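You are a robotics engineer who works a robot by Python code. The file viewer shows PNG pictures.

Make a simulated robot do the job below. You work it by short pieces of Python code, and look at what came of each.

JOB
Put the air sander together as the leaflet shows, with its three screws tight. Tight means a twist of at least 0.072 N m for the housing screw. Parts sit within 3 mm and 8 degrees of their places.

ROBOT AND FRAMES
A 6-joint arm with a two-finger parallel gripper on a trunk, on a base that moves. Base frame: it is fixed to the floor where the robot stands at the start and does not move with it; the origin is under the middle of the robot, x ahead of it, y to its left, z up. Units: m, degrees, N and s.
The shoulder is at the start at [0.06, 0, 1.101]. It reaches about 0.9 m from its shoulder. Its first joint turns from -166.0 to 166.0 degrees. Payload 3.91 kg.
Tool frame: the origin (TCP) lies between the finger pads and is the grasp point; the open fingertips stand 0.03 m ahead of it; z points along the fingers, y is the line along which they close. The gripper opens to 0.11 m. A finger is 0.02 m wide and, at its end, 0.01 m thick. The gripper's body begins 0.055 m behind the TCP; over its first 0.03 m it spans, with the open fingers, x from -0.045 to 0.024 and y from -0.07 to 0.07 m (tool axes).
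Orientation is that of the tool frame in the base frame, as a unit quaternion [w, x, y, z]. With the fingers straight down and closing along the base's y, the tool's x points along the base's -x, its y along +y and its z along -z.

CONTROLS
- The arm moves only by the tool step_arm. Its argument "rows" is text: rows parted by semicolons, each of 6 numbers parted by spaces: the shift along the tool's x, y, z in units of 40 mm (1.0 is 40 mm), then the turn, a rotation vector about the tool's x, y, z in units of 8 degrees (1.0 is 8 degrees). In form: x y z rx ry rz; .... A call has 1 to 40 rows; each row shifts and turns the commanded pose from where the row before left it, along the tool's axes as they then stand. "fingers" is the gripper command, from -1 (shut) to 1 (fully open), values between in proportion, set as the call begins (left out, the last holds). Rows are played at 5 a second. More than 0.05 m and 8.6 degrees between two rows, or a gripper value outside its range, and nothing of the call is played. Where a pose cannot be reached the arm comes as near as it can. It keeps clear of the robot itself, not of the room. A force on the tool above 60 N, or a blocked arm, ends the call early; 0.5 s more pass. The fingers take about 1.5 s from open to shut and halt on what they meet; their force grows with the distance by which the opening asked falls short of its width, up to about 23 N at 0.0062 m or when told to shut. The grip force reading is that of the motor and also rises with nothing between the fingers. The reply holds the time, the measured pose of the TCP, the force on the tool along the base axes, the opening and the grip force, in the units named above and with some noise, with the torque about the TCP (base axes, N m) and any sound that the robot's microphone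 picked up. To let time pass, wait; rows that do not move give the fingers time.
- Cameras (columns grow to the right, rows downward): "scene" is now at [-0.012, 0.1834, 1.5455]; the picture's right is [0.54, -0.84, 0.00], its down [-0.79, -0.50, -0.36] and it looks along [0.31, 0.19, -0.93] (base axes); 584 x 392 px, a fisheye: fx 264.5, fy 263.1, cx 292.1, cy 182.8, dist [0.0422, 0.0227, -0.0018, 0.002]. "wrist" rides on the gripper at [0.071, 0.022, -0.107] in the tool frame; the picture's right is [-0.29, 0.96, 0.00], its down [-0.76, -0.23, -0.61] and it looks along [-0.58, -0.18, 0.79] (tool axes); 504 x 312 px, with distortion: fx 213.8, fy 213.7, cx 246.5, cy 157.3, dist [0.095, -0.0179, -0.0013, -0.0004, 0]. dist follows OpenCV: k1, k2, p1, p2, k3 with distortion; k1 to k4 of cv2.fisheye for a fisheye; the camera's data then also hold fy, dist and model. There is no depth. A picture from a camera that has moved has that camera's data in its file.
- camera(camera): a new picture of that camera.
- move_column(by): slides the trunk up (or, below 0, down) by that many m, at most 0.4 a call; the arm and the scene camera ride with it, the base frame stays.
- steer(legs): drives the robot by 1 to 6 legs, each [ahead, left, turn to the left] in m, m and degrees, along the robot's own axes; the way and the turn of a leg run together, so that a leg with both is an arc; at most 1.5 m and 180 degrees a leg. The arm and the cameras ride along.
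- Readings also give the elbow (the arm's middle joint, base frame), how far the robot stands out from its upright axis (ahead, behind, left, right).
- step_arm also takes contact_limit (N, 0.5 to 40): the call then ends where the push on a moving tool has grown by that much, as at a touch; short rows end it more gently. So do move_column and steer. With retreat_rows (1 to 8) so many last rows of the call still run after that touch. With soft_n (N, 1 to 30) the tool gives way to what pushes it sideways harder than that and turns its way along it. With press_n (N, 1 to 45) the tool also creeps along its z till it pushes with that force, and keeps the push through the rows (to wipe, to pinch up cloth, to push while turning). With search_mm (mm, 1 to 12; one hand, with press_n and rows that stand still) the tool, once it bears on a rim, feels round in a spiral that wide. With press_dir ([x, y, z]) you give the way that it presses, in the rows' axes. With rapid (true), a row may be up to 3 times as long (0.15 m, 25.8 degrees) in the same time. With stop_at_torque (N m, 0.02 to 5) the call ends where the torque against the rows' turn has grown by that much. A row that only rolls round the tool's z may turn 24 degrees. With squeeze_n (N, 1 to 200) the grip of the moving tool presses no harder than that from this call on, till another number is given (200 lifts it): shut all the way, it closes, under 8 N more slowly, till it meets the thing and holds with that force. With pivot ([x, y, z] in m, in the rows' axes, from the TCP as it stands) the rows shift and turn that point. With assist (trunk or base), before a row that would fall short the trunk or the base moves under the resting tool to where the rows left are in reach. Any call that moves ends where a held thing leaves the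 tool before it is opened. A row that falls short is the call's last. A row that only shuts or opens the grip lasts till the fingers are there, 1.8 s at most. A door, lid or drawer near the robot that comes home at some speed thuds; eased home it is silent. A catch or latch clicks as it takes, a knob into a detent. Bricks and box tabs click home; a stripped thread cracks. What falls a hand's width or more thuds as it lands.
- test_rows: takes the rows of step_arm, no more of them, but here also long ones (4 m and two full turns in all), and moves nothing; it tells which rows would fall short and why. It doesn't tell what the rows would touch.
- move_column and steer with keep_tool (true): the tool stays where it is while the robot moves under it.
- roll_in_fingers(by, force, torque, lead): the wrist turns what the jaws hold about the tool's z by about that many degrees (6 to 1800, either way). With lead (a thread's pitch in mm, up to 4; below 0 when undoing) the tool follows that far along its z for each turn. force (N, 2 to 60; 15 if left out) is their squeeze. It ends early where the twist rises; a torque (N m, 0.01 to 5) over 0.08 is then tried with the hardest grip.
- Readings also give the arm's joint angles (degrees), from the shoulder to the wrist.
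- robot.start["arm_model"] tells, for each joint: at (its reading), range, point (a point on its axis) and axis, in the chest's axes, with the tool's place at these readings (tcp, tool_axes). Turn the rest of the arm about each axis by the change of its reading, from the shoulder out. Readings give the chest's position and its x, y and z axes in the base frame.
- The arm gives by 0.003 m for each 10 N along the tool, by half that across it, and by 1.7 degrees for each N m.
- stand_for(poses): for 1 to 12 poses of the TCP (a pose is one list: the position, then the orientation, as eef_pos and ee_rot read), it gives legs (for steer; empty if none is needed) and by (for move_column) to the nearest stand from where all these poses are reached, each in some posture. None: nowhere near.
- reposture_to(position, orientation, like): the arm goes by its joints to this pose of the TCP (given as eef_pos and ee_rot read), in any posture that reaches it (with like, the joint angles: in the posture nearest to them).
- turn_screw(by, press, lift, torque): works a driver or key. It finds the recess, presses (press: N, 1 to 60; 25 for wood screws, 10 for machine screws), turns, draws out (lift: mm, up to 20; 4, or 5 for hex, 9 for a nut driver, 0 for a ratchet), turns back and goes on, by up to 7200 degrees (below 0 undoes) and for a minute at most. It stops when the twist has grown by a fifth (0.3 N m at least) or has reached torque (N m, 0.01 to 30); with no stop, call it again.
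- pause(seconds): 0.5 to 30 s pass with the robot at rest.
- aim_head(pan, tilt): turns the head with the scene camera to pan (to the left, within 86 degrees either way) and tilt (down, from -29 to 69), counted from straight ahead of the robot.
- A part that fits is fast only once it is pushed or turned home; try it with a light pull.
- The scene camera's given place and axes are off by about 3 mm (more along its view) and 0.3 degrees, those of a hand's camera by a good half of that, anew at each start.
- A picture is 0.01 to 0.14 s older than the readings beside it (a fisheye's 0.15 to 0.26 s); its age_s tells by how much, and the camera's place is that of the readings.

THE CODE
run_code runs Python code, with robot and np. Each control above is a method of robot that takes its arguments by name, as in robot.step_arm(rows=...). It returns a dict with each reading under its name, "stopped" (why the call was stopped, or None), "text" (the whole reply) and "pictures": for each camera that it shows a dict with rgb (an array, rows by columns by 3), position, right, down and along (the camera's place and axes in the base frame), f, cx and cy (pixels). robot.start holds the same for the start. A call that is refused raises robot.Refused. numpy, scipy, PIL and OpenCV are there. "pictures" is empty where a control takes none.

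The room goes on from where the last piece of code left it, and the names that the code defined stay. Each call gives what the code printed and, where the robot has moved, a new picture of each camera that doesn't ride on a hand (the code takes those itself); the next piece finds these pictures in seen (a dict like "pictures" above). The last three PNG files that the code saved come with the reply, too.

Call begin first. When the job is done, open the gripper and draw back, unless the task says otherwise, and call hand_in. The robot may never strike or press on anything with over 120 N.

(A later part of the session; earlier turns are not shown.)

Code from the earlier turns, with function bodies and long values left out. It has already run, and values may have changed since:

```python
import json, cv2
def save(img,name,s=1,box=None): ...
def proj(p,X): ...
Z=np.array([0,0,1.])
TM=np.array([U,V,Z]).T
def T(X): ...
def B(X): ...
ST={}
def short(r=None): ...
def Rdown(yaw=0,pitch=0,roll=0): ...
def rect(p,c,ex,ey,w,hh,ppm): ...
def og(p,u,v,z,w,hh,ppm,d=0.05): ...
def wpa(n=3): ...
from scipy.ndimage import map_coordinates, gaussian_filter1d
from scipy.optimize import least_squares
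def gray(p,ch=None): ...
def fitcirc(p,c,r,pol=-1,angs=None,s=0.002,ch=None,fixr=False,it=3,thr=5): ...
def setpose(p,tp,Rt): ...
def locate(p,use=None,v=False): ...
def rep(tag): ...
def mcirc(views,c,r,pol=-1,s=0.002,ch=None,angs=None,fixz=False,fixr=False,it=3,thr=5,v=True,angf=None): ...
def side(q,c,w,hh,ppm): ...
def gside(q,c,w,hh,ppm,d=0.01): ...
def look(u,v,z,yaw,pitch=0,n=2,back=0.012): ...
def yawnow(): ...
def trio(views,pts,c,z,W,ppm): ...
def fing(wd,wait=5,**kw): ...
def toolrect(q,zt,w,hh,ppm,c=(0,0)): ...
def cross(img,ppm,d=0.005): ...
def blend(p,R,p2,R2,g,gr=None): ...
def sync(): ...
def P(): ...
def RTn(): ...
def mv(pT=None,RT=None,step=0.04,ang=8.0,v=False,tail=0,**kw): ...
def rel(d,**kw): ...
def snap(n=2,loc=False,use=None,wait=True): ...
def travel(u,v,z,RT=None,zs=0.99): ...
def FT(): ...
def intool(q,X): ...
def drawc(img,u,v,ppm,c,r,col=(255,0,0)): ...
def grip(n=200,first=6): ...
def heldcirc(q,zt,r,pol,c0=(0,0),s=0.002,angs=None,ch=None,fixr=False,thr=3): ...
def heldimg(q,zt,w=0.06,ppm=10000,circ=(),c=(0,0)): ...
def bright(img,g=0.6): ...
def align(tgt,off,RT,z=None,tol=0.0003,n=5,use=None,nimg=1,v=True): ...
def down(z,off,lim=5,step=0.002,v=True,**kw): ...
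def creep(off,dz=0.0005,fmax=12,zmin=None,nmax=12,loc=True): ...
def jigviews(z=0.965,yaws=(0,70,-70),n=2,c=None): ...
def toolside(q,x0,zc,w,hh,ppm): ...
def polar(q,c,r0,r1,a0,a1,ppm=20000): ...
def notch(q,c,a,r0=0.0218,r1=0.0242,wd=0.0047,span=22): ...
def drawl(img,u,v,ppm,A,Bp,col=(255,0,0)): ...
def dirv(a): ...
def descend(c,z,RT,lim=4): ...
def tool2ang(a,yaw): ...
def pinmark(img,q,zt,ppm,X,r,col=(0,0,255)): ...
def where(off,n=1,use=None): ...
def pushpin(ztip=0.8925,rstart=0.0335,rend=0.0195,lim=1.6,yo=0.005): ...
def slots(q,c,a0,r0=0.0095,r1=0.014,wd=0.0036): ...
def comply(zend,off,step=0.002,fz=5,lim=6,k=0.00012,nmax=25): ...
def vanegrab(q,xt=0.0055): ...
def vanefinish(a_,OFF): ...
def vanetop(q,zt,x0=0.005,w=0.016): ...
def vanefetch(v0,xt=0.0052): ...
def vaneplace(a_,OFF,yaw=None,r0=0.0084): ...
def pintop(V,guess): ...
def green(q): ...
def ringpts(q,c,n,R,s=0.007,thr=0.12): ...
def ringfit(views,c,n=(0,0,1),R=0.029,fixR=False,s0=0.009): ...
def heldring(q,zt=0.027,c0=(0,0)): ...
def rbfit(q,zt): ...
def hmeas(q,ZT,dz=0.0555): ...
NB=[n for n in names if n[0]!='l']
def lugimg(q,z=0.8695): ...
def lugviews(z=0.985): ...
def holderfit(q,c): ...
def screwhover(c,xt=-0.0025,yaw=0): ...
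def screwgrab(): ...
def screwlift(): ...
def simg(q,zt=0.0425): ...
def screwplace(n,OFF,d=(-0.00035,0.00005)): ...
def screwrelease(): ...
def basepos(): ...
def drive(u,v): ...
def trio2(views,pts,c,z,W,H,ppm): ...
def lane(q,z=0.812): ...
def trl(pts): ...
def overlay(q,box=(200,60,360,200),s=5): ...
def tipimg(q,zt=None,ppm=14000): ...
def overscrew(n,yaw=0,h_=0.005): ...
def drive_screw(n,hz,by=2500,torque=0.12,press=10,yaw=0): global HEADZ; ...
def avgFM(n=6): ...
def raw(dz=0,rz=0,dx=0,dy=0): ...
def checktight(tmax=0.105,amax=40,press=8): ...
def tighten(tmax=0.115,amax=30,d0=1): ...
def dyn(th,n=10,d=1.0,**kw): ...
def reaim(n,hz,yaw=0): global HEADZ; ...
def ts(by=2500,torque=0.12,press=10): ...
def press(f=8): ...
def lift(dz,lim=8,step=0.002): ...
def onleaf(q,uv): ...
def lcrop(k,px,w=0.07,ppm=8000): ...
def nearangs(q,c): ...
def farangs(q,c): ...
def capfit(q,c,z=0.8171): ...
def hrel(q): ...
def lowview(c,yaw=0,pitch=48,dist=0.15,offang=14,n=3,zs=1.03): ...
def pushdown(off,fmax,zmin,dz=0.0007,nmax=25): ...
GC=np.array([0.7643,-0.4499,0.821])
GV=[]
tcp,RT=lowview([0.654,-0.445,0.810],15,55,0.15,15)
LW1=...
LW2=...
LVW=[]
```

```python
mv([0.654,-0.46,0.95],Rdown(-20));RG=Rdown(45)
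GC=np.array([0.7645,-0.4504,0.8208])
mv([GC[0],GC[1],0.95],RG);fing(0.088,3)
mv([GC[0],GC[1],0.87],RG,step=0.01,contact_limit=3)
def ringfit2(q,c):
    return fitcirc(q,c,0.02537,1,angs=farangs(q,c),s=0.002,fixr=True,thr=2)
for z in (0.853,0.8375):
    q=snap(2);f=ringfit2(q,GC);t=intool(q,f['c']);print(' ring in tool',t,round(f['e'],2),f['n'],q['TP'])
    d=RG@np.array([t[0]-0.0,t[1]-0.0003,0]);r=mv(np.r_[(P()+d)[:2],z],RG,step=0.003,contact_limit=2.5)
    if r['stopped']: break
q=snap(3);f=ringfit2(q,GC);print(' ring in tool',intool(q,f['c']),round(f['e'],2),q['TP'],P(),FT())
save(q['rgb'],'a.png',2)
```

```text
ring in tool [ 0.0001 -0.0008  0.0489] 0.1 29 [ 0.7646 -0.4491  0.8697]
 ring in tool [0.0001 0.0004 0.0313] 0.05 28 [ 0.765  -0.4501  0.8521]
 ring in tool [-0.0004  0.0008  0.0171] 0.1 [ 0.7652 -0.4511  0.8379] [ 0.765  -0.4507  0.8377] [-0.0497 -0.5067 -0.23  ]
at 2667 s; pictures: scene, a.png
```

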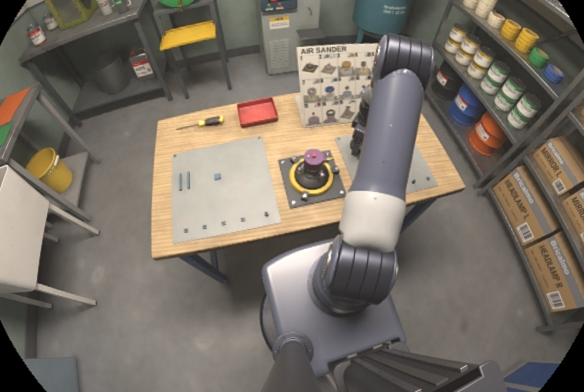

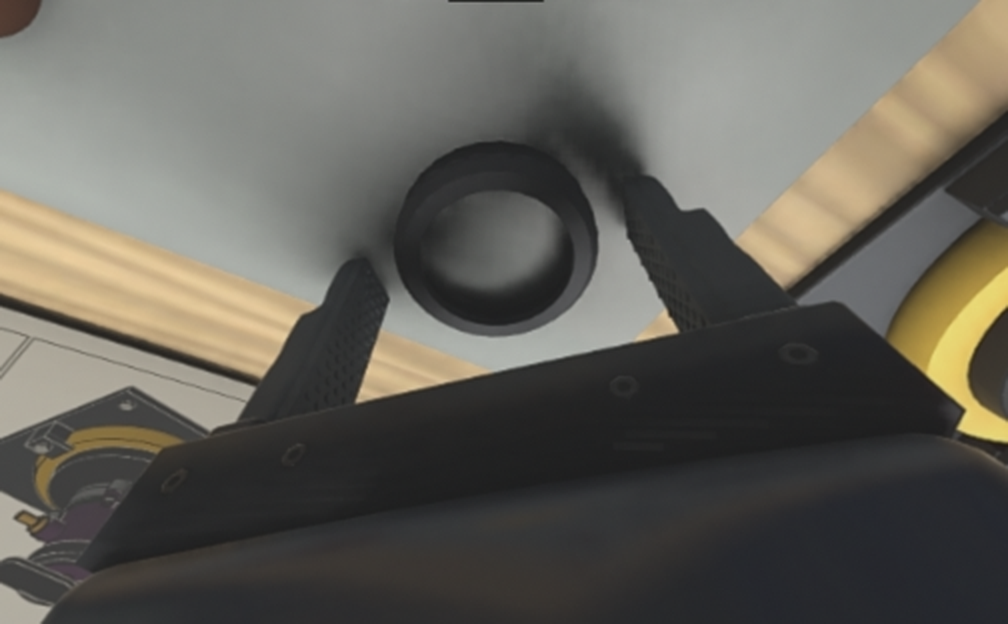

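```python
mv(np.r_[P()[:2],0.8362],step=0.001,contact_limit=2.5)
grip(200,6)
q=snap(3);f=ringfit2(q,GC);t=intool(q,f['c']);print(' ring in tool',t,round(f['e'],2),q['TP'],FT());ZT=t[2]
lift(0.01,lim=4);lift(0.05,lim=4,step=0.005)
q=snap(3)
f=heldcirc(q,ZT,0.02537,1,c0=t[:2],s=0.0015,angs=np.arange(-95,65,5),fixr=True,thr=2);print(f['t'],f['e'],f['n'])
f2=heldcirc(q,ZT,0.02537,-1,c0=t[:2],s=0.0015,angs=np.arange(110,215,5),fixr=True,thr=2);print(f2['t'],f2['e'],f2['n'])
save(bright(heldimg(q,ZT,0.1,7000,[f]),0.6),'a.png');short()
```

```text
t 2672.4 TCP(T) [ 0.765  -0.451   0.8369] z [-0.002  0.006 -1.   ] x [-0.709 -0.705 -0.003] F [ 0.3  0.3 -0.1] M [0.   0.   0.03] w 0.0672 gf 22.1 J [29.3, 61.4, 0.0, 74.7, 0.6, 44.0, -73.3]  
   >> mean force: [-0.33, -0.19, 0.36] | joints allow a turn about the tool's z of: [240.0, -100.0]
 ring in tool [-0.0001  0.0004  0.015 ] 0.05 [ 0.7659 -0.4506  0.8358] [-0.3428 -0.3074  0.53  ]
[-0.0001  0.0003  0.015 ] 0.05545669762684752 31
[-0.      0.0006  0.015 ] 0.06731274831563508 21
t 2677.4 TCP(T) [ 0.7665 -0.4509  0.8965] z [-0.002  0.006 -1.   ] x [-0.709 -0.705 -0.003] F [-0.3 -0.4 -0.6] M [-0.01 -0.01  0.02] w 0.0672 gf 21.7 J [29.3, 54.3, 0.0, 75.6, 0.5, 50.2, -73.2]  
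   >> mean force: [0.35, 0.28, 0.04]
at 2677 s; pictures: scene, a.png
```

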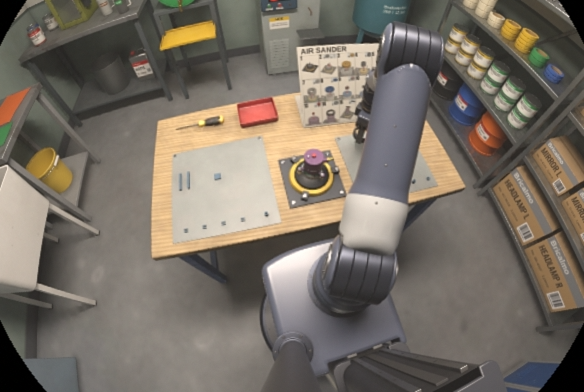

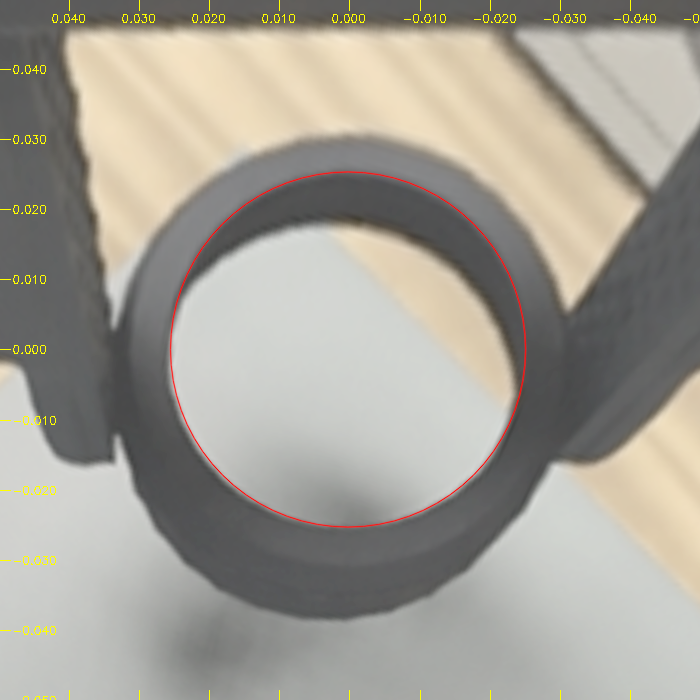

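```python
OFF=np.array([-0.0001,0.0004,0.0325]);HC=np.array([0.67733,-0.24385,0.9241]);RJ=Rdown(45)
mv(np.r_[P()[:2],1.01]);tcp=HC-RJ@OFF
mv([tcp[0],tcp[1],1.01],RJ);snap(1,True,NB)
mv([tcp[0],tcp[1],0.98],RJ,step=0.005,contact_limit=3)
q=align(HC,OFF,RJ,z=HC[2]+0.010,tol=0.0004,n=4,use=NB)
down(HC[2]+0.005,OFF,lim=2.5)
q=align(HC,OFF,RJ,z=HC[2]+0.003,tol=0.0003,n=4,use=NB)
save(q['rgb'],'a.png',2)
```

```text
align [ 677.88 -244.79  946.44] err [ -0.55   0.94 -12.34] rot [ 0.24 -0.08  0.12] ['b1', 'b2', 'b4', 'c2', 'c3'] 0.08
 align [ 677.27 -242.62  934.09] err [ 0.06 -1.23  0.01] rot [0.29 0.   0.12] ['b2', 'b4', 'c2', 'c3'] 0.06
 align [ 677.25 -244.21  933.72] err [0.08 0.36 0.38] rot [0.3  0.02 0.14] ['b2', 'b4', 'c2', 'c3'] 0.04
 down: pt [ 677.3 -244.1  929.1] read [ 678.  -244.1  929.1] F [0.1 0.5 0. ] 
 align [ 678.58 -244.48  928.89] err [-1.25  0.63 -1.79] rot [ 0.23 -0.    0.08] ['b2', 'b4', 'c2', 'c3'] 0.06
 align [ 676.35 -243.24  927.41] err [ 0.98 -0.61 -0.31] rot [ 0.29 -0.03  0.11] ['b2', 'b4', 'c2', 'c3'] 0.05
 align [ 677.1  -243.76  926.44] err [ 0.23 -0.09  0.66] rot [-0.2   0.06  0.1 ] ['b2', 'b4', 'c2'] 0.03
at 2689 s; pictures: scene, a.png
```

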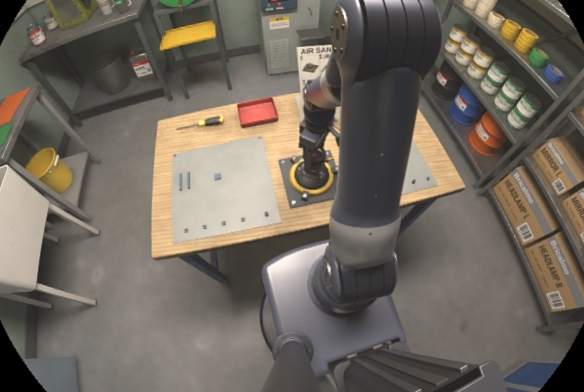

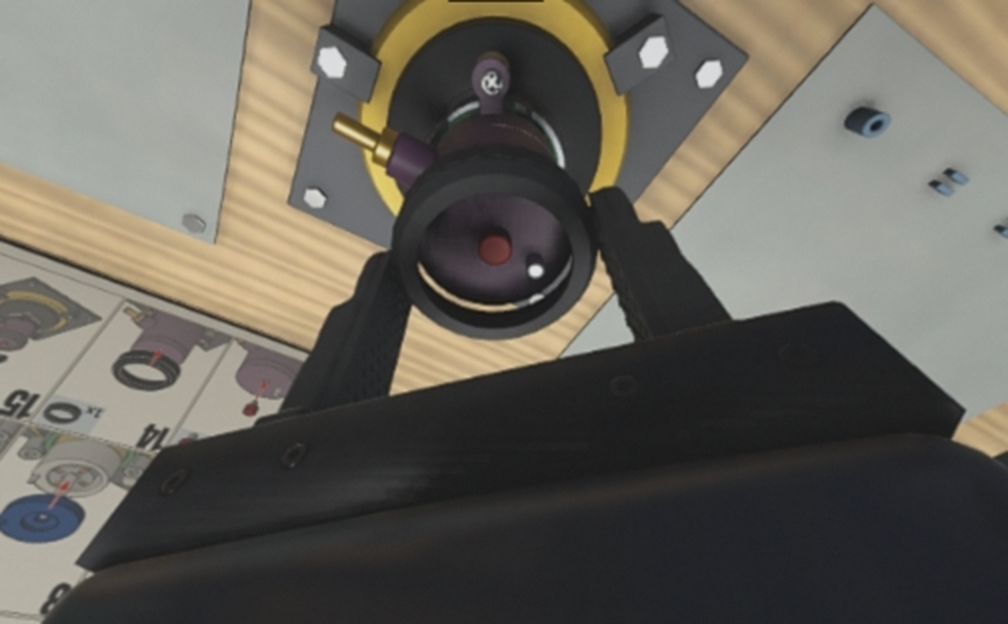

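```python
comply(HC[2]-0.018,OFF,step=0.0012,fz=5,nmax=20)
q=where(OFF,2,NB)
save(q['rgb'],'a.png',2)
```

```text
z 925.4 read 925.8 F [ 0.3 -0.3 -0.2] M [-0.02 -0.03 -0.01] w 0.0672 
  z 924.3 read 925.1 F [-0.4  0.3 -0.3] M [ 0.03 -0.01 -0.02] w 0.0672 
  z 923.0 read 922.6 F [0.2 0.3 1. ] M [ 0.05 -0.03  0.02] w 0.0672 
  z 921.8 read 921.6 F [ 1.4  0.9 -0.1] M [ 0.05 -0.04  0.02] w 0.0672 
  z 920.6 read 920.6 F [ 0.4  0.9 -0. ] M [ 0.02  0.03 -0.01] w 0.0672 
  z 919.5 read 920.6 F [ 0.3 -0.2 -0.1] M [ 0.04 -0.    0.  ] w 0.0672 
  z 918.6 read 920.5 F [ 0.4  0.7 -0.2] M [0.04 0.   0.01] w 0.0672 
  z 917.4 read 917.6 F [ 0.3  0.4 -0. ] M [ 0.02 -0.01 -0.01] w 0.0672 
  z 916.3 read 917.6 F [0.8 0.5 0.1] M [ 0.01 -0.    0.01] w 0.0672 
  z 915.1 read 915.3 F [ 0.   0.5 -0.2] M [ 0.03 -0.02 -0.01] w 0.0672 
  z 913.9 read 913.3 F [-0.4 -0.1 -0. ] M [-0.02  0.02  0.  ] w 0.0672 
  z 912.6 read 912.1 F [ 0.1  0.1 -0.1] M [0.   0.01 0.02] w 0.0672 
  z 911.4 read 911.1 F [-0.1 -1.6  0.7] M [-0.01  0.01  0.02] w 0.0672 ['heard: snap']
  z 910.3 read 911.1 F [-0.8  1.7  1.4] M [0.02 0.04 0.  ] w 0.0672 
  z 909.1 read 911.1 F [0.9 2.  3.8] M [0.04 0.07 0.01] w 0.0672 
  z 907.9 read 911.1 F [0.5 1.6 8.8] M [ 0.03  0.12 -0.03] w 0.0672 
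 where [ 677.55 -243.64  910.99] F [0.2 1.4 9.1] M [ 0.04  0.07 -0.05] ['b2', 'b4', 'c2', 'c3'] 0.05
at 2707 s; pictures: scene, a.png
```

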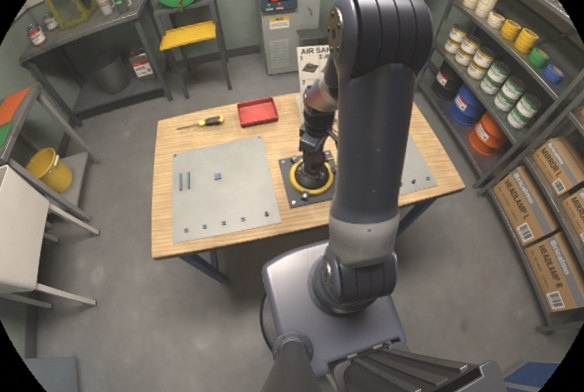

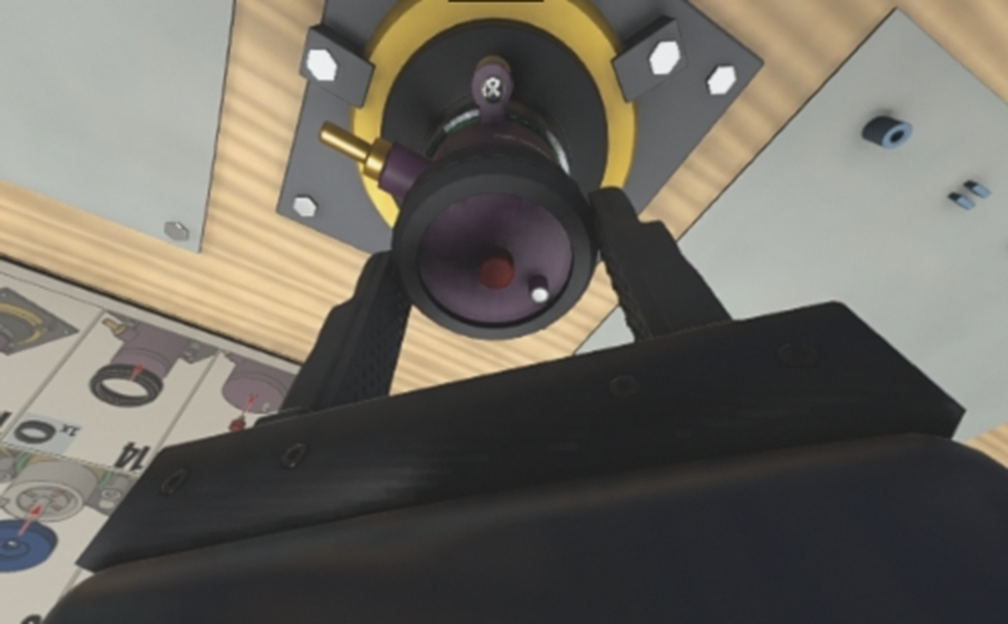

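```python
for k in range(10):
    r=rel([0,0,0.0007],tail=3);F_=FT();q=locate(wpa(1),NB)
    print('cmd %.1f vis %.2f'%((P()+RTn()@OFF)[2]*1e3,(q['TP']+q['TR']@OFF)[2]*1e3),F_.round(1),[l for l in r['text'].split('\n') if 'heard' in l])
    if F_[2]<-2.5: break
rel([0,0,-0.001],tail=3);print(FT())
fing(0.088,6);lift(0.035,lim=4,step=0.004)
mv([0.6773,-0.2438,0.995],Rdown(45));q=snap(3,True,NB);save(q['rgb'],'a.png',2)
```

```text
cmd 908.6 vis 910.98 [-0.1 -1.1  9.2] []
cmd 909.3 vis 910.99 [ 0.2 -1.2  6.1] []
cmd 910.0 vis 910.97 [0.7 1.3 3.3] []
cmd 910.7 vis 910.97 [-1.6 -0.2  0.8] []
cmd 911.4 vis 910.97 [-0.8  1.6  1.2] []
cmd 912.0 vis 911.00 [-1.   2.1 -1.8] []
cmd 912.7 vis 911.01 [-0.6  2.3 -4.7] []
[ 1.4964  1.9279 -1.86  ]
at 2719 s; pictures: scene, a.png
```

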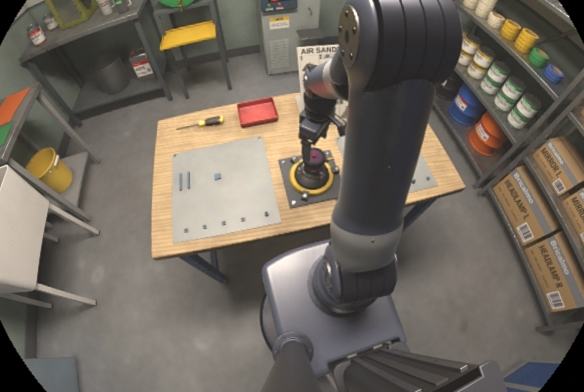

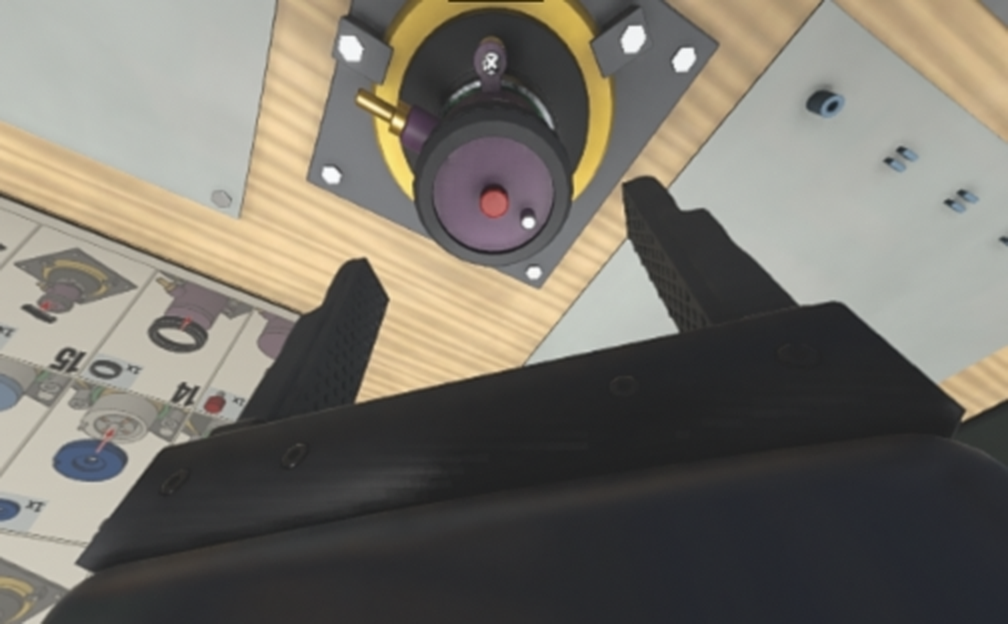

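```python
def levpts(sh):
    w0,s1,w1,w2,L_=sh   # s from the socket centre toward the wide end
    pts=[]
    def seg(A,Bp,n,a,b,tag):
        A=np.array(A,float);Bp=np.array(Bp,float);d=(Bp-A)/np.linalg.norm(Bp-A);nn=np.array([d[1],-d[0]])
        mid=(A+Bp)/2-np.array([30,0])
        if nn@mid<0: nn=-nn
        for f in np.linspace(a,b,n): pts.append((A+(Bp-A)*f,nn,tag))
    for sg in (1,-1):
        seg((-7.5,sg*w0),(s1,sg*w1),14,0.15,0.9,'tp')
        seg((s1,sg*w1),(L_,sg*w2),16,0.06,0.8,'sd')
    seg((-7.5,-w0),(-7.5,w0),10,0.15,0.85,'ne')
    seg((L_,-w2),(L_,w2),8,0.33,0.67,'we')
    return np.array([p[0] for p in pts])/1e3,np.array([p[1] for p in pts]),np.array([p[2] for p in pts])
def levedges(q,pose,sh,zt,s=0.0018,thr=6,mask=None):
    S,Nn,tag=levpts(sh);a=np.radians(pose[2]);Rm=np.array([[np.cos(a),-np.sin(a)],[np.sin(a),np.cos(a)]])
    Pw=S@Rm.T+pose[:2];Nw=Nn@Rm.T;cam=T(q['position'])
    near=((cam[:2]-Pw)*Nw).sum(1)>0;zz=np.where(near,zt-0.0033,zt-0.0007)
    ts_=np.linspace(-s,s,37);G=np.concatenate([Pw[:,None]+Nw[:,None]*ts_[None,:,None],np.broadcast_to(zz[:,None,None],(len(Pw),37,1))],2)
    uv=proj(q,B(G.reshape(-1,3)));I=map_coordinates(gray(q),[uv[:,1],uv[:,0]],order=3,mode='nearest').reshape(len(Pw),37)
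    d=gaussian_filter1d(I,1.5,axis=1,order=1,mode='nearest')/(ts_[1]-ts_[0])/1000
    k=d.argmax(1);ok=(k>0)&(k<36)&(d.max(1)>thr);k=np.clip(k,1,35);i=np.arange(len(k))
    aa,b,cc=d[i,k-1],d[i,k],d[i,k+1];off=ts_[k]+0.5*(aa-cc)/np.minimum(aa-2*b+cc,-1e-9)*(ts_[1]-ts_[0])
    if mask is not None: ok&=mask(S,tag)
    return Pw+Nw*off[:,None],ok,zz
def levres(E,ok,pose,sh):
    S,Nn,tag=levpts(sh);a=np.radians(pose[2]);Rm=np.array([[np.cos(a),-np.sin(a)],[np.sin(a),np.cos(a)]])
    return ((((E-pose[:2])@Rm-S)*Nn).sum(1))[ok]*1e3
def levfit(q,pose,sh,zt,mask=None,fsh=False,thr=6):
    pose=np.array(pose,float);sh=np.array(sh,float)
    for it in range(3):
        E,ok,zz=levedges(q,pose,sh,zt,0.0022 if it==0 else 0.0012,thr,mask)
        def f(x): return levres(E,ok,np.r_[x[:2]/1e3,x[2]],x[3:] if fsh else sh)
        o=least_squares(f,np.r_[pose[:2]*1e3,pose[2],sh if fsh else []],loss='cauchy',f_scale=0.2)
        pose=np.r_[o.x[:2]/1e3,o.x[2]]
        if fsh: sh=o.x[3:]
    print(' lever',(pose[:2]*1e3).round(2),'ang %.2f'%pose[2],sh.round(2) if fsh else '','n',ok.sum(),'med %.2f'%np.median(abs(f(o.x))))
    return pose,sh,E[ok]
for q in LVW: levfit(q,[0.6545,-0.4282,-90.6],[7.7,20.3,13.3,11.6,71],0.8165,fsh=True)
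```

```text
lever [ 654.51 -427.67] ang -90.50 [ 7.93 20.46 13.89 11.77 72.21] n 62 med 0.06
 lever [ 654.2  -427.61] ang -90.79 [ 7.88 20.62 14.09 12.13 72.19] n 78 med 0.05
 lever [ 655.24 -427.63] ang -90.56 [ 8.03 20.78 13.99 11.98 72.51] n 78 med 0.06
at 2719 s; pictures: none, as the robot has not moved
```

```python
SH=[7.95,20.6,14.0,12.0,72.3]
ims=[]
for q in (LW1,LW2):
    img=rect(q,[0.6546,-0.461,0.812],[0,-1,0],Z,0.11,0.05,12000).astype(float).mean(2)
    xs=-0.461+0.055-(np.arange(img.shape[1])+.5)/12000
    # socket: rows at z 0.805-0.807 ; plate ends
    row=lambda z:int((0.837-z)*12000)
    pr=gaussian_filter1d(img[row(0.8065):row(0.8035)].mean(0),3,order=1)
    iL=pr[120:230].argmin()+120;iR=pr[300:400].argmax()+300
    print('socket edges',xs[iL],xs[iR],'mid',(xs[iL]+xs[iR])/2,'dia',xs[iL]-xs[iR],pr[iL],pr[iR],'cam',T(q['position']))
    im=bright(rect(q,[0.6546,-0.461,0.812],[0,-1,0],Z,0.11,0.05,12000),0.55).copy()
    pose,_,E=levfit(q,[0.6546,-0.4277,-90.6],SH,0.8165,thr=2,mask=lambda S,tag:(S[:,1]>0.0)|(tag=='ne')|(tag=='we'))
    cam=T(q['position'])
    def toimg(X):
        t=(0.6546-cam[0])/(X[0]-cam[0]);Y=cam+t*(X-cam);return (int((-0.406-Y[1])*12000),int((0.837-Y[2])*12000))
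    S,_,_=levpts(SH);a=np.radians(pose[2]);Rm=np.array([[np.cos(a),-np.sin(a)],[np.sin(a),np.cos(a)]])
    for p in S@Rm.T+pose[:2]: cv2.circle(im,toimg(np.r_[p,0.8158]),2,(255,0,0),-1)
    for an in range(0,360,10): cv2.circle(im,toimg(np.r_[pose[:2]+0.0071*dirv(an)[:2],0.8033]),2,(0,255,0),-1)
    ims.append(im[120:540])
save(np.vstack(ims),'a.png')
```

```text
socket edges -0.4204583333333334 -0.4360416666666667 mid -0.42825 dia 0.015583333333333338 -7.057804753724304 1.1812373357432335 cam [ 0.5171 -0.4708  0.8624]
 lever [ 656.08 -427.82] ang -90.39  n 48 med 0.15
socket edges -0.4205416666666667 -0.43520833333333336 mid -0.427875 dia 0.014666666666666661 -6.937876511760914 0.3793852859618707 cam [ 0.5173 -0.4288  0.872 ]
 lever [ 655.04 -427.62] ang -90.48  n 48 med 0.14
at 2719 s; pictures: a.png
```

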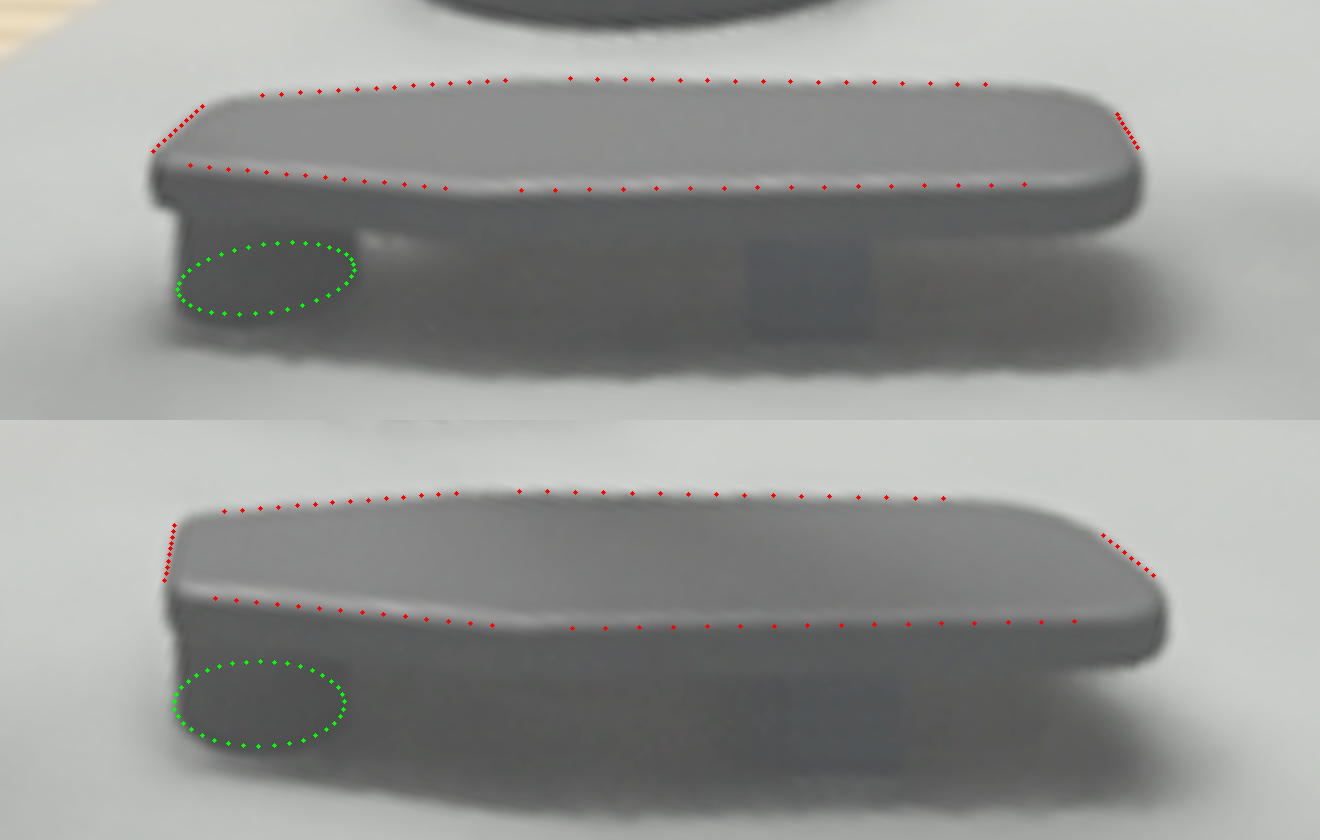

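```python
LP=np.array([0.6546,-0.4277,-90.6]);RG=Rdown(-90.6)
def levpt(pose,s,z): a=np.radians(pose[2]);return np.array([pose[0]+s*np.cos(a),pose[1]+s*np.sin(a),z])
g=levpt(LP,0.0275,0.8165)
mv([0.67,-0.33,1.0],Rdown(-20));mv([g[0],g[1],0.99],RG);fing(0.044,3)
mv([g[0],g[1],0.89],RG,step=0.02);mv([g[0],g[1],0.868],RG,step=0.005,contact_limit=3)
front=lambda S,tag:(tag=='tp')|(tag=='ne')|(tag=='sd')|(tag=='we')
for z in (0.853,0.8415):
    q=snap(2);LP,_,_=levfit(q,LP,SH,0.8165);t=intool(q,levpt(LP,0.0275,0.8165));print(' grip pt in tool',t,q['TP'])
    d=RG@np.array([t[0],t[1]-0.0003,0]);r=mv(np.r_[(P()+d)[:2],z],RG,step=0.003,contact_limit=2.5)
    if r['stopped']: break
q=snap(3);LP,_,_=levfit(q,LP,SH,0.8165);print(' grip pt in tool',intool(q,levpt(LP,0.0275,0.8165)),q['TP'],P(),FT(),yawnow())
save(q['rgb'],'a.png',2)
```

```text
lever [ 655.09 -426.93] ang -90.48  n 78 med 0.09
 grip pt in tool [-0.0007  0.0022  0.051 ] [ 0.6527 -0.4535  0.8675]
 lever [ 654.98 -427.45] ang -90.53  n 78 med 0.07
 grip pt in tool [ 0.0001 -0.0011  0.0362] [ 0.6558 -0.4552  0.8527]
 lever [ 654.47 -427.11] ang -90.62  n 76 med 0.10
 grip pt in tool [0.     0.0016 0.024 ] [ 0.6526 -0.4547  0.8405] [ 0.6536 -0.4549  0.8411] [ 0.1305 -0.1904 -0.13  ] -90.47803015464278
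at 2732 s; pictures: scene, a.png
```

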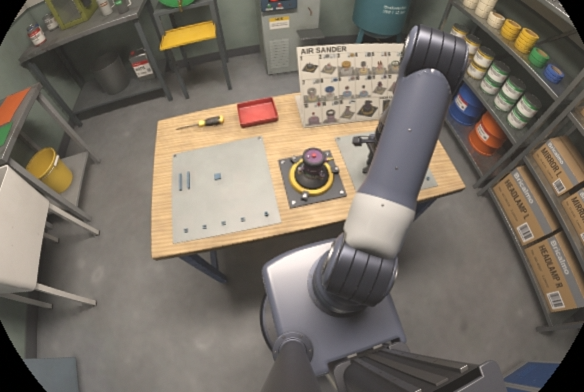

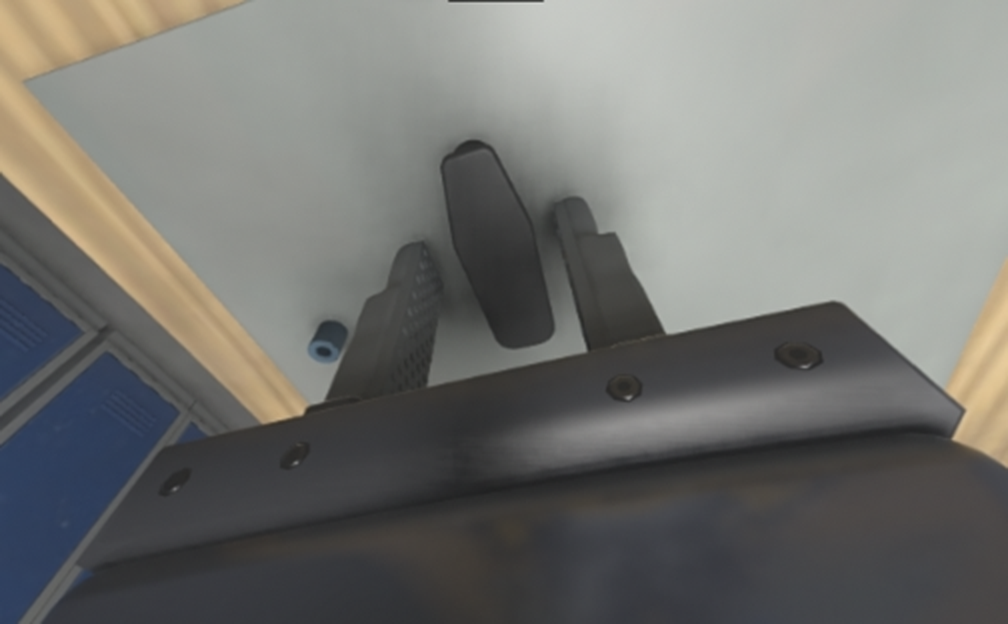

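```python
rel(RG@np.array([0,0.0008,0]),tail=3)
q=snap(2);nomask=lambda S,tag:(tag!='ne')
LP,_,_=levfit(q,LP,SH,0.8165,mask=nomask);print(intool(q,levpt(LP,0.0275,0.8165)))
grip(200,5)
q=snap(3);hm=lambda S,tag:(tag=='we')|((tag=='tp')&(S[:,0]<0.009))|((tag=='sd')&(S[:,0]>0.048))
LP,_,_=levfit(q,LP,SH,0.8165,mask=hm);t=intool(q,levpt(LP,0.00035,0.8165));print('socket top in tool',t,FT());ZT=t[2]
lift(0.008,lim=4);lift(0.05,lim=4,step=0.005)
q=snap(4)
def heldlev(q,p0=None):
    qq=setpose(q['raw'],B([0,0,0]),TM@Rdown(0))
    pose,_,E=levfit(qq,[-0.0271,0.0003,0] if p0 is None else p0,SH,-ZT,mask=hm,thr=4)
    img=bright(og(qq,0.005,0,-ZT,0.06,0.11,9000,0.01),0.6).copy()
    for e in E: cv2.circle(img,(int(img.shape[1]/2-e[1]*9000),int(img.shape[0]/2-(e[0]-0.005)*9000)),2,(255,0,0),-1)
    return pose,img
HP,img=heldlev(q);save(img,'a.png')
f=heldcirc(q,ZT+0.0132,0.0073,1,c0=(0.027,0.0003),s=0.0015,angs=np.arange(140,215,4),fixr=True,thr=3);print(f['t'],f['e'],f['n'])
short()
```

```text
lever [ 655.15 -427.64] ang -90.60  n 68 med 0.08
[0.0002 0.0004 0.0244]
t 2737.9 TCP(T) [ 0.6551 -0.4587  0.8422] z [-0.001  0.004 -1.   ] x [0.015 1.    0.004] F [ 0.5 -0.1  0.7] M [-0.04  0.02 -0.01] w 0.0266 gf 21.5 J [36.8, 53.0, 0.0, 95.0, 0.4, 32.2, 55.0]  
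   >> mean force: [-0.15, -0.13, 0.62] | joints allow a turn about the tool's z of: [110.0, -220.0]
 lever [ 655.4  -429.22] ang -90.61  n 30 med 0.06
socket top in tool [0.0274 0.0003 0.0246] [ 0.1234 -0.1187  0.9   ]
 lever [-27.49   0.3 ] ang 0.23  n 30 med 0.07
[0.0278 0.0005 0.0378] 0.04723055792899954 19
t 2742.6 TCP(T) [ 0.6549 -0.4552  0.8991] z [-0.001  0.004 -1.   ] x [0.015 1.    0.004] F [0.3 0.3 0.2] M [-0.01  0.04  0.  ] w 0.0266 gf 21.5 J [36.8, 44.9, 0.0, 95.9, 0.3, 39.4, 55.1]  
   >> mean force: [0.12, -0.24, -0.08]
at 2743 s; pictures: scene, a.png
```

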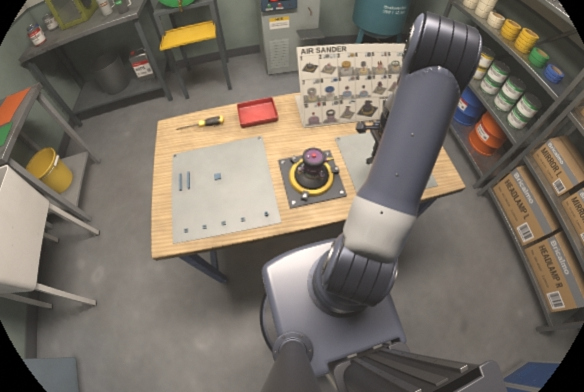

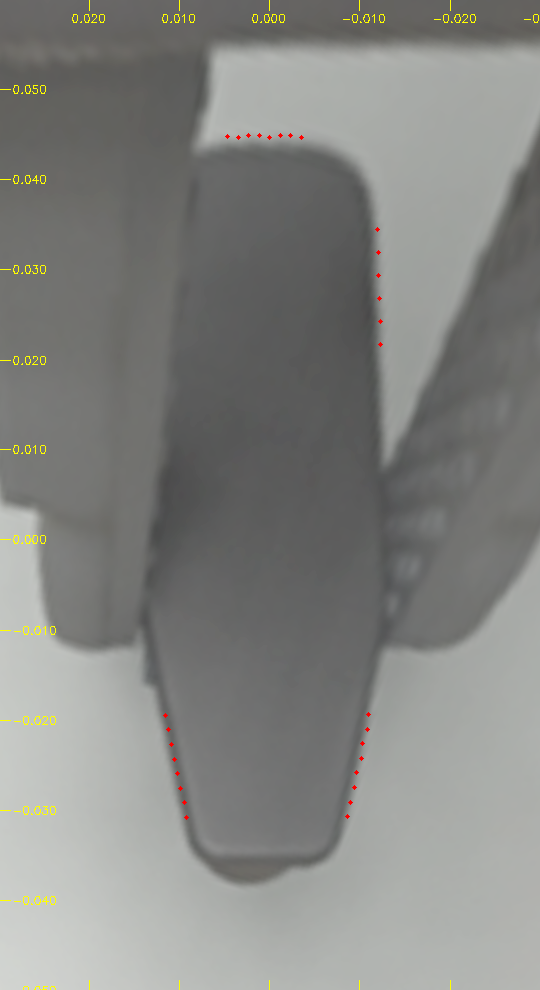

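```python
OFF=np.array([0.0274,0.0004,0.0378]);PG=np.array([0.6775,-0.22677,0.9241]);RJ=Rdown(-90.8)
mv(np.r_[P()[:2],1.02]);tcp=PG-RJ@OFF
mv([tcp[0],tcp[1],1.02],RJ);q=snap(1,True,NB);print(q['O'])
mv([tcp[0],tcp[1],1.0],RJ,step=0.005,contact_limit=3)
q=align(PG,OFF,RJ,z=0.962,tol=0.0004,n=4,use=NB);q=snap(3,True,NB);hrel(q)
save(q['rgb'],'a.png',2)
f=heldcirc(q,ZT+0.0132,0.0073,1,c0=(0.027,0.0003),s=0.0015,angs=np.arange(140,215,4),fixr=True,thr=2);print(f and (f['t'],f['e'],f['n']))
```

```text
['b2', 'c3']
 align [ 677.87 -226.67  960.83] err [-0.37 -0.1   1.17] rot [-0.04 -0.15  0.05] ['c3'] 0.01
 align [ 678.21 -227.16  962.74] err [-0.71  0.39 -0.74] rot [ 0.01 -0.12 -0.01] ['b2', 'c3'] 0.02
 align [ 676.76 -226.16  961.05] err [ 0.74 -0.61  0.95] rot [ 0.09 -0.12 -0.04] ['b2', 'c3'] 0.01
 align [ 677.75 -226.67  961.47] err [-0.25 -0.1   0.53] rot [-0.01 -0.16 -0.01] ['b2', 'c3'] 0.01
  rel {'hole': (array([-0.28,  1.23]), 16, np.float64(0.28)), 'peg': (array([1.24, 0.85]), 60, np.float64(0.64)), 'pegb': (array([-0.02,  0.03]), 21, np.float64(0.04))}
(array([0.0278, 0.0004, 0.0378]), np.float64(0.05592212728599676), 19)
at 2752 s; pictures: scene, a.png
```

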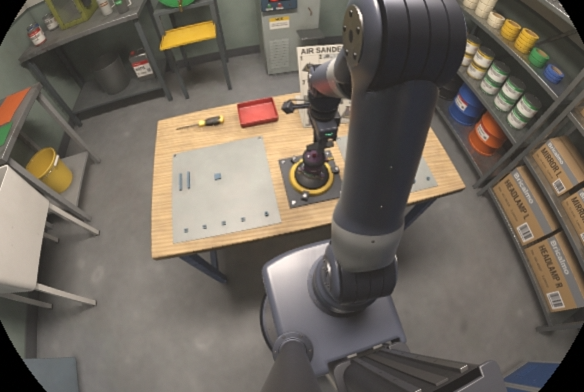

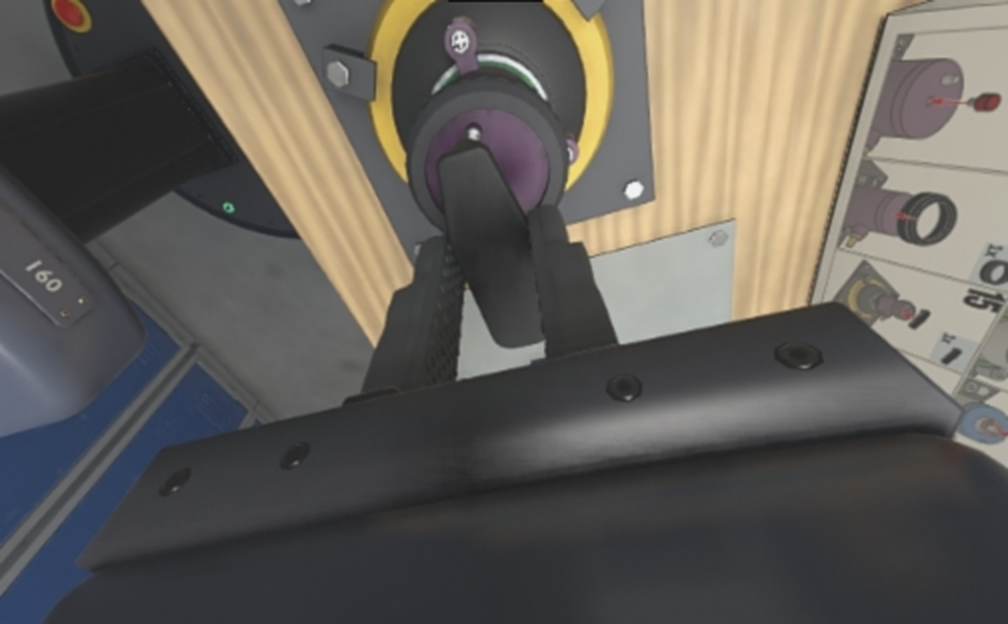

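```python
down(0.941,OFF,lim=2.5,step=0.003)
q=align(PG,OFF,RJ,z=0.9365,tol=0.0003,n=6,use=NB)
comply(0.9275,OFF,step=0.001,fz=2.0,nmax=14)
q=where(OFF,2,NB)
save(q['rgb'],'a.png',2)
```

```text
down: pt [ 677.8 -226.9  941.7] read [ 678.  -227.   942.7] F [-0.7 -0.2 -0.5] 
 align [ 677.6  -226.47  941.54] err [-0.1  -0.3  -5.04] rot [-0.01 -0.1   0.  ] ['b2', 'c3'] 0.02
 align [ 677.46 -227.38  936.41] err [0.04 0.61 0.09] rot [-0.02 -0.16  0.04] ['b2', 'c3'] 0.02
 align [ 677.46 -227.37  936.42] err [0.04 0.6  0.08] rot [-0.02 -0.16  0.04] ['b2', 'c3'] 0.02
 align [ 677.32 -225.93  936.66] err [ 0.18 -0.84 -0.16] rot [ 0.   -0.17  0.01] ['b2', 'c3'] 0.02
 align [ 677.68 -226.53  936.32] err [-0.18 -0.24  0.18] rot [ 0.03 -0.18 -0.02] ['b2', 'c3'] 0.03
  z 935.4 read 936.3 F [ 0. -0.  0.] M [ 0.    0.03 -0.03] w 0.0266 
  z 934.5 read 935.4 F [-0.1  0.2 -0.4] M [-0.03  0.   -0.04] w 0.0266 
  z 933.7 read 934.9 F [-0.2 -0.1 -0. ] M [-0.04  0.    0.  ] w 0.0266 
  z 932.7 read 933.5 F [-0.2 -0.1 -0.6] M [-0.01  0.03  0.  ] w 0.0266 
  z 931.7 read 931.6 F [-0.6  0.3  0.9] M [0.   0.03 0.02] w 0.0266 
  z 930.8 read 931.6 F [-0.9  0.3  0.8] M [0.04 0.02 0.06] w 0.0266 
  z 930.0 read 931.4 F [-1.1  0.6  1.7] M [0.1  0.04 0.01] w 0.0266 
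  z 929.0 read 929.2 F [-1.9 -0.3  0.5] M [-0.02  0.06  0.02] w 0.0266 
  z 928.1 read 928.9 F [-1.3  1.1  0.4] M [0.03 0.05 0.04] w 0.0266 
  z 927.4 read 926.3 F [ 0.2 -0.  -0.1] M [-0.01 -0.02 -0.01] w 0.0266 
 where [ 677.91 -227.47  926.81] F [ 0.1  0.1 -0.2] M [-0.01  0.01 -0.01] ['b2'] 0.01
at 2768 s; pictures: scene, a.png
```

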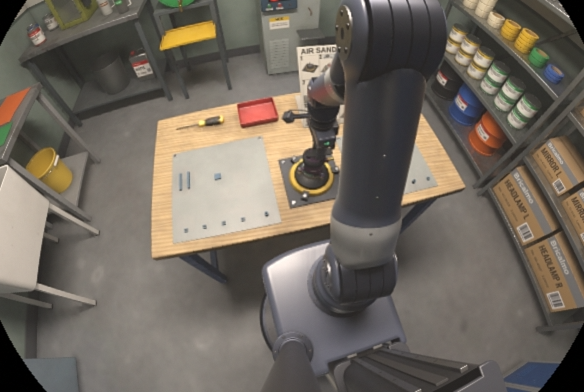

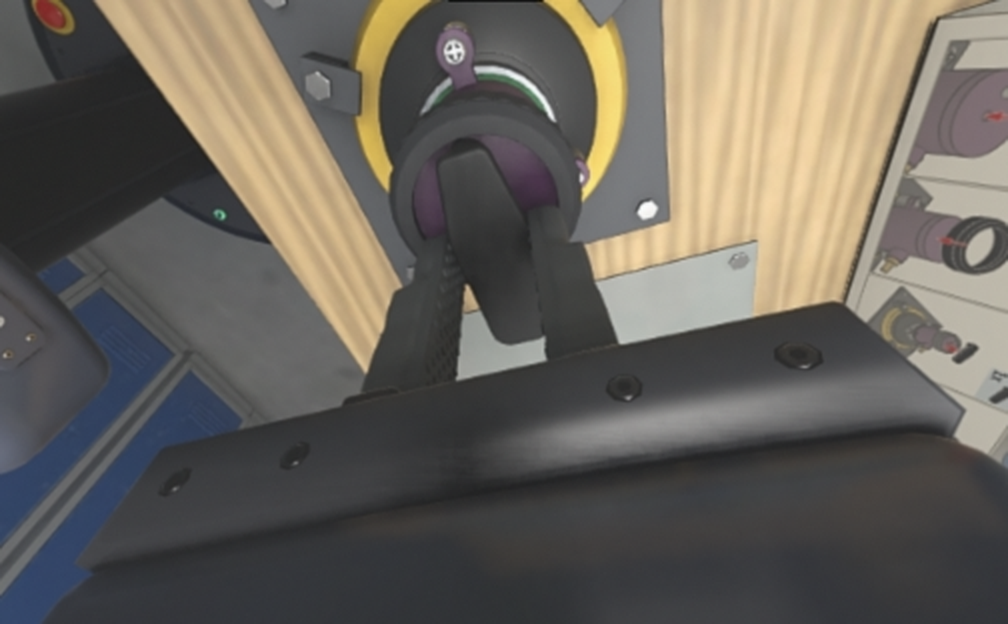

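```python
for k in range(10):
    r=comply(0.921,OFF,step=0.0008,fz=5,nmax=1)
    if 'heard' in r['text'] or FT()[2]>5 or (P()+RTn()@OFF)[2]<0.9212: break
q=where(OFF,2,NB)
save(q['rgb'],'a.png',2)
```

```text
z 926.4 read 926.3 F [-0.2  0.1 -0.1] M [ 0.01  0.02 -0.01] w 0.0266 
  z 925.7 read 926.4 F [-0.9 -0.6 -0. ] M [-0.04  0.   -0.02] w 0.0266 
  z 924.9 read 925.3 F [ 0.2  0.1 -0.2] M [ 0.01  0.01 -0.01] w 0.0266 
  z 924.2 read 925.3 F [-0.1 -0.1  0.1] M [ 0.01 -0.   -0.02] w 0.0266 
  z 923.4 read 925.1 F [-0.3  2.3  2.6] M [-0.01 -0.05 -0.02] w 0.0266 ['heard: snap']
 where [ 677.93 -227.89  925.5 ] F [-0.6  2.5  4.3] M [ 0.05 -0.04 -0.02] [] -1.00
at 2773 s; pictures: scene, a.png
```

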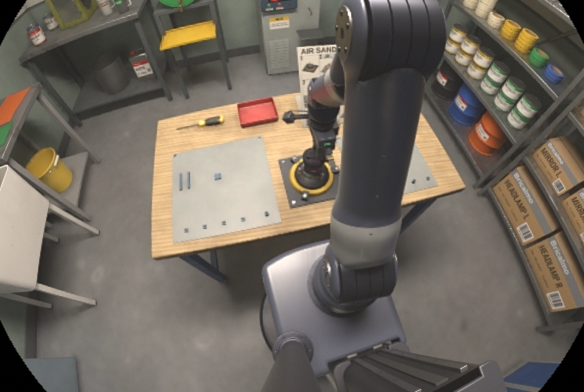

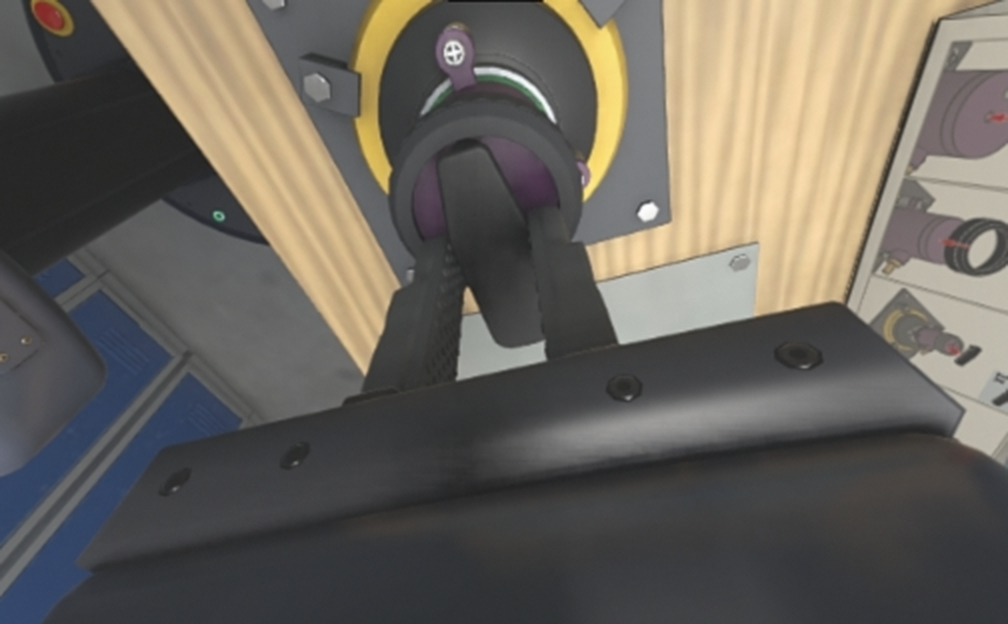

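```python
for k in range(9):
    r=rel([0,0,0.0005],tail=3);F_=FT()
    print('cmd %.1f read %.1f'%((P()+RTn()@OFF)[2]*1e3,(T(ST['p'])+RTn()@OFF)[2]*1e3),F_.round(1),[l for l in r['text'].split('\n') if 'heard' in l])
    if F_[2]<-1.5: break
rel([0,0,-0.0007],tail=3);print(FT())
r=fing(0.044,6);short(r);lift(0.03,lim=3,step=0.004)
fing(0.09,3)
FV=[]
for y in (-90,-20,50,120):
    mv([0.6773,-0.252,1.01],Rdown(y));FV.append(snap(3,True,NB))
for q in FV: levfit(q,[0.6775,-0.2265,-90.7],SH,0.9375,thr=2,mask=lambda S,tag:(tag=='we')|(tag=='sd')|(tag=='tp'))
save(np.vstack([np.hstack([bright(og(q,0.6773,-0.255,0.935,0.13,0.11,5500,0.02),0.65) for q in FV[i:i+2]]) for i in (0,2)]),'a.png')
```

```text
cmd 923.9 read 925.4 [-0.5  3.1  4.1] []
cmd 924.4 read 925.4 [-0.8  1.8  4.1] []
cmd 925.0 read 925.4 [-1.9 -0.3  1.7] []
cmd 925.5 read 925.4 [-2.2 -1.4  1. ] []
cmd 925.9 read 925.4 [-2.  -1.2  0.9] []
cmd 926.3 read 925.4 [-1.3  1.6 -1.4] []
cmd 926.6 read 925.4 [-1.4  2.4 -2.1] []
[-1.3564  2.4705 -1.87  ]
t 2782.0 TCP(T) [ 0.679  -0.2551  0.9634] z [-0.006 -0.002 -1.   ] x [ 0.017  1.    -0.002] F [ 1.3  0.5 -0.1] M [0.01 0.02 0.04] w 0.0437 gf 0.0 J [8.3, 30.8, 0.0, 105.4, 0.0, 43.9, 83.7]  
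   >> mean force: [-0.28, -0.06, -0.27] | joints allow a turn about the tool's z of: [80.0, -250.0]
 lever [ 677.34 -226.96] ang -90.70  n 66 med 0.16
 lever [ 678.01 -227.23] ang -90.91  n 49 med 0.07
 lever [ 677.97 -226.57] ang -91.22  n 59 med 0.24
 lever [ 677.13 -226.16] ang -90.21  n 61 med 0.24
at 2795 s; pictures: scene, a.png
```

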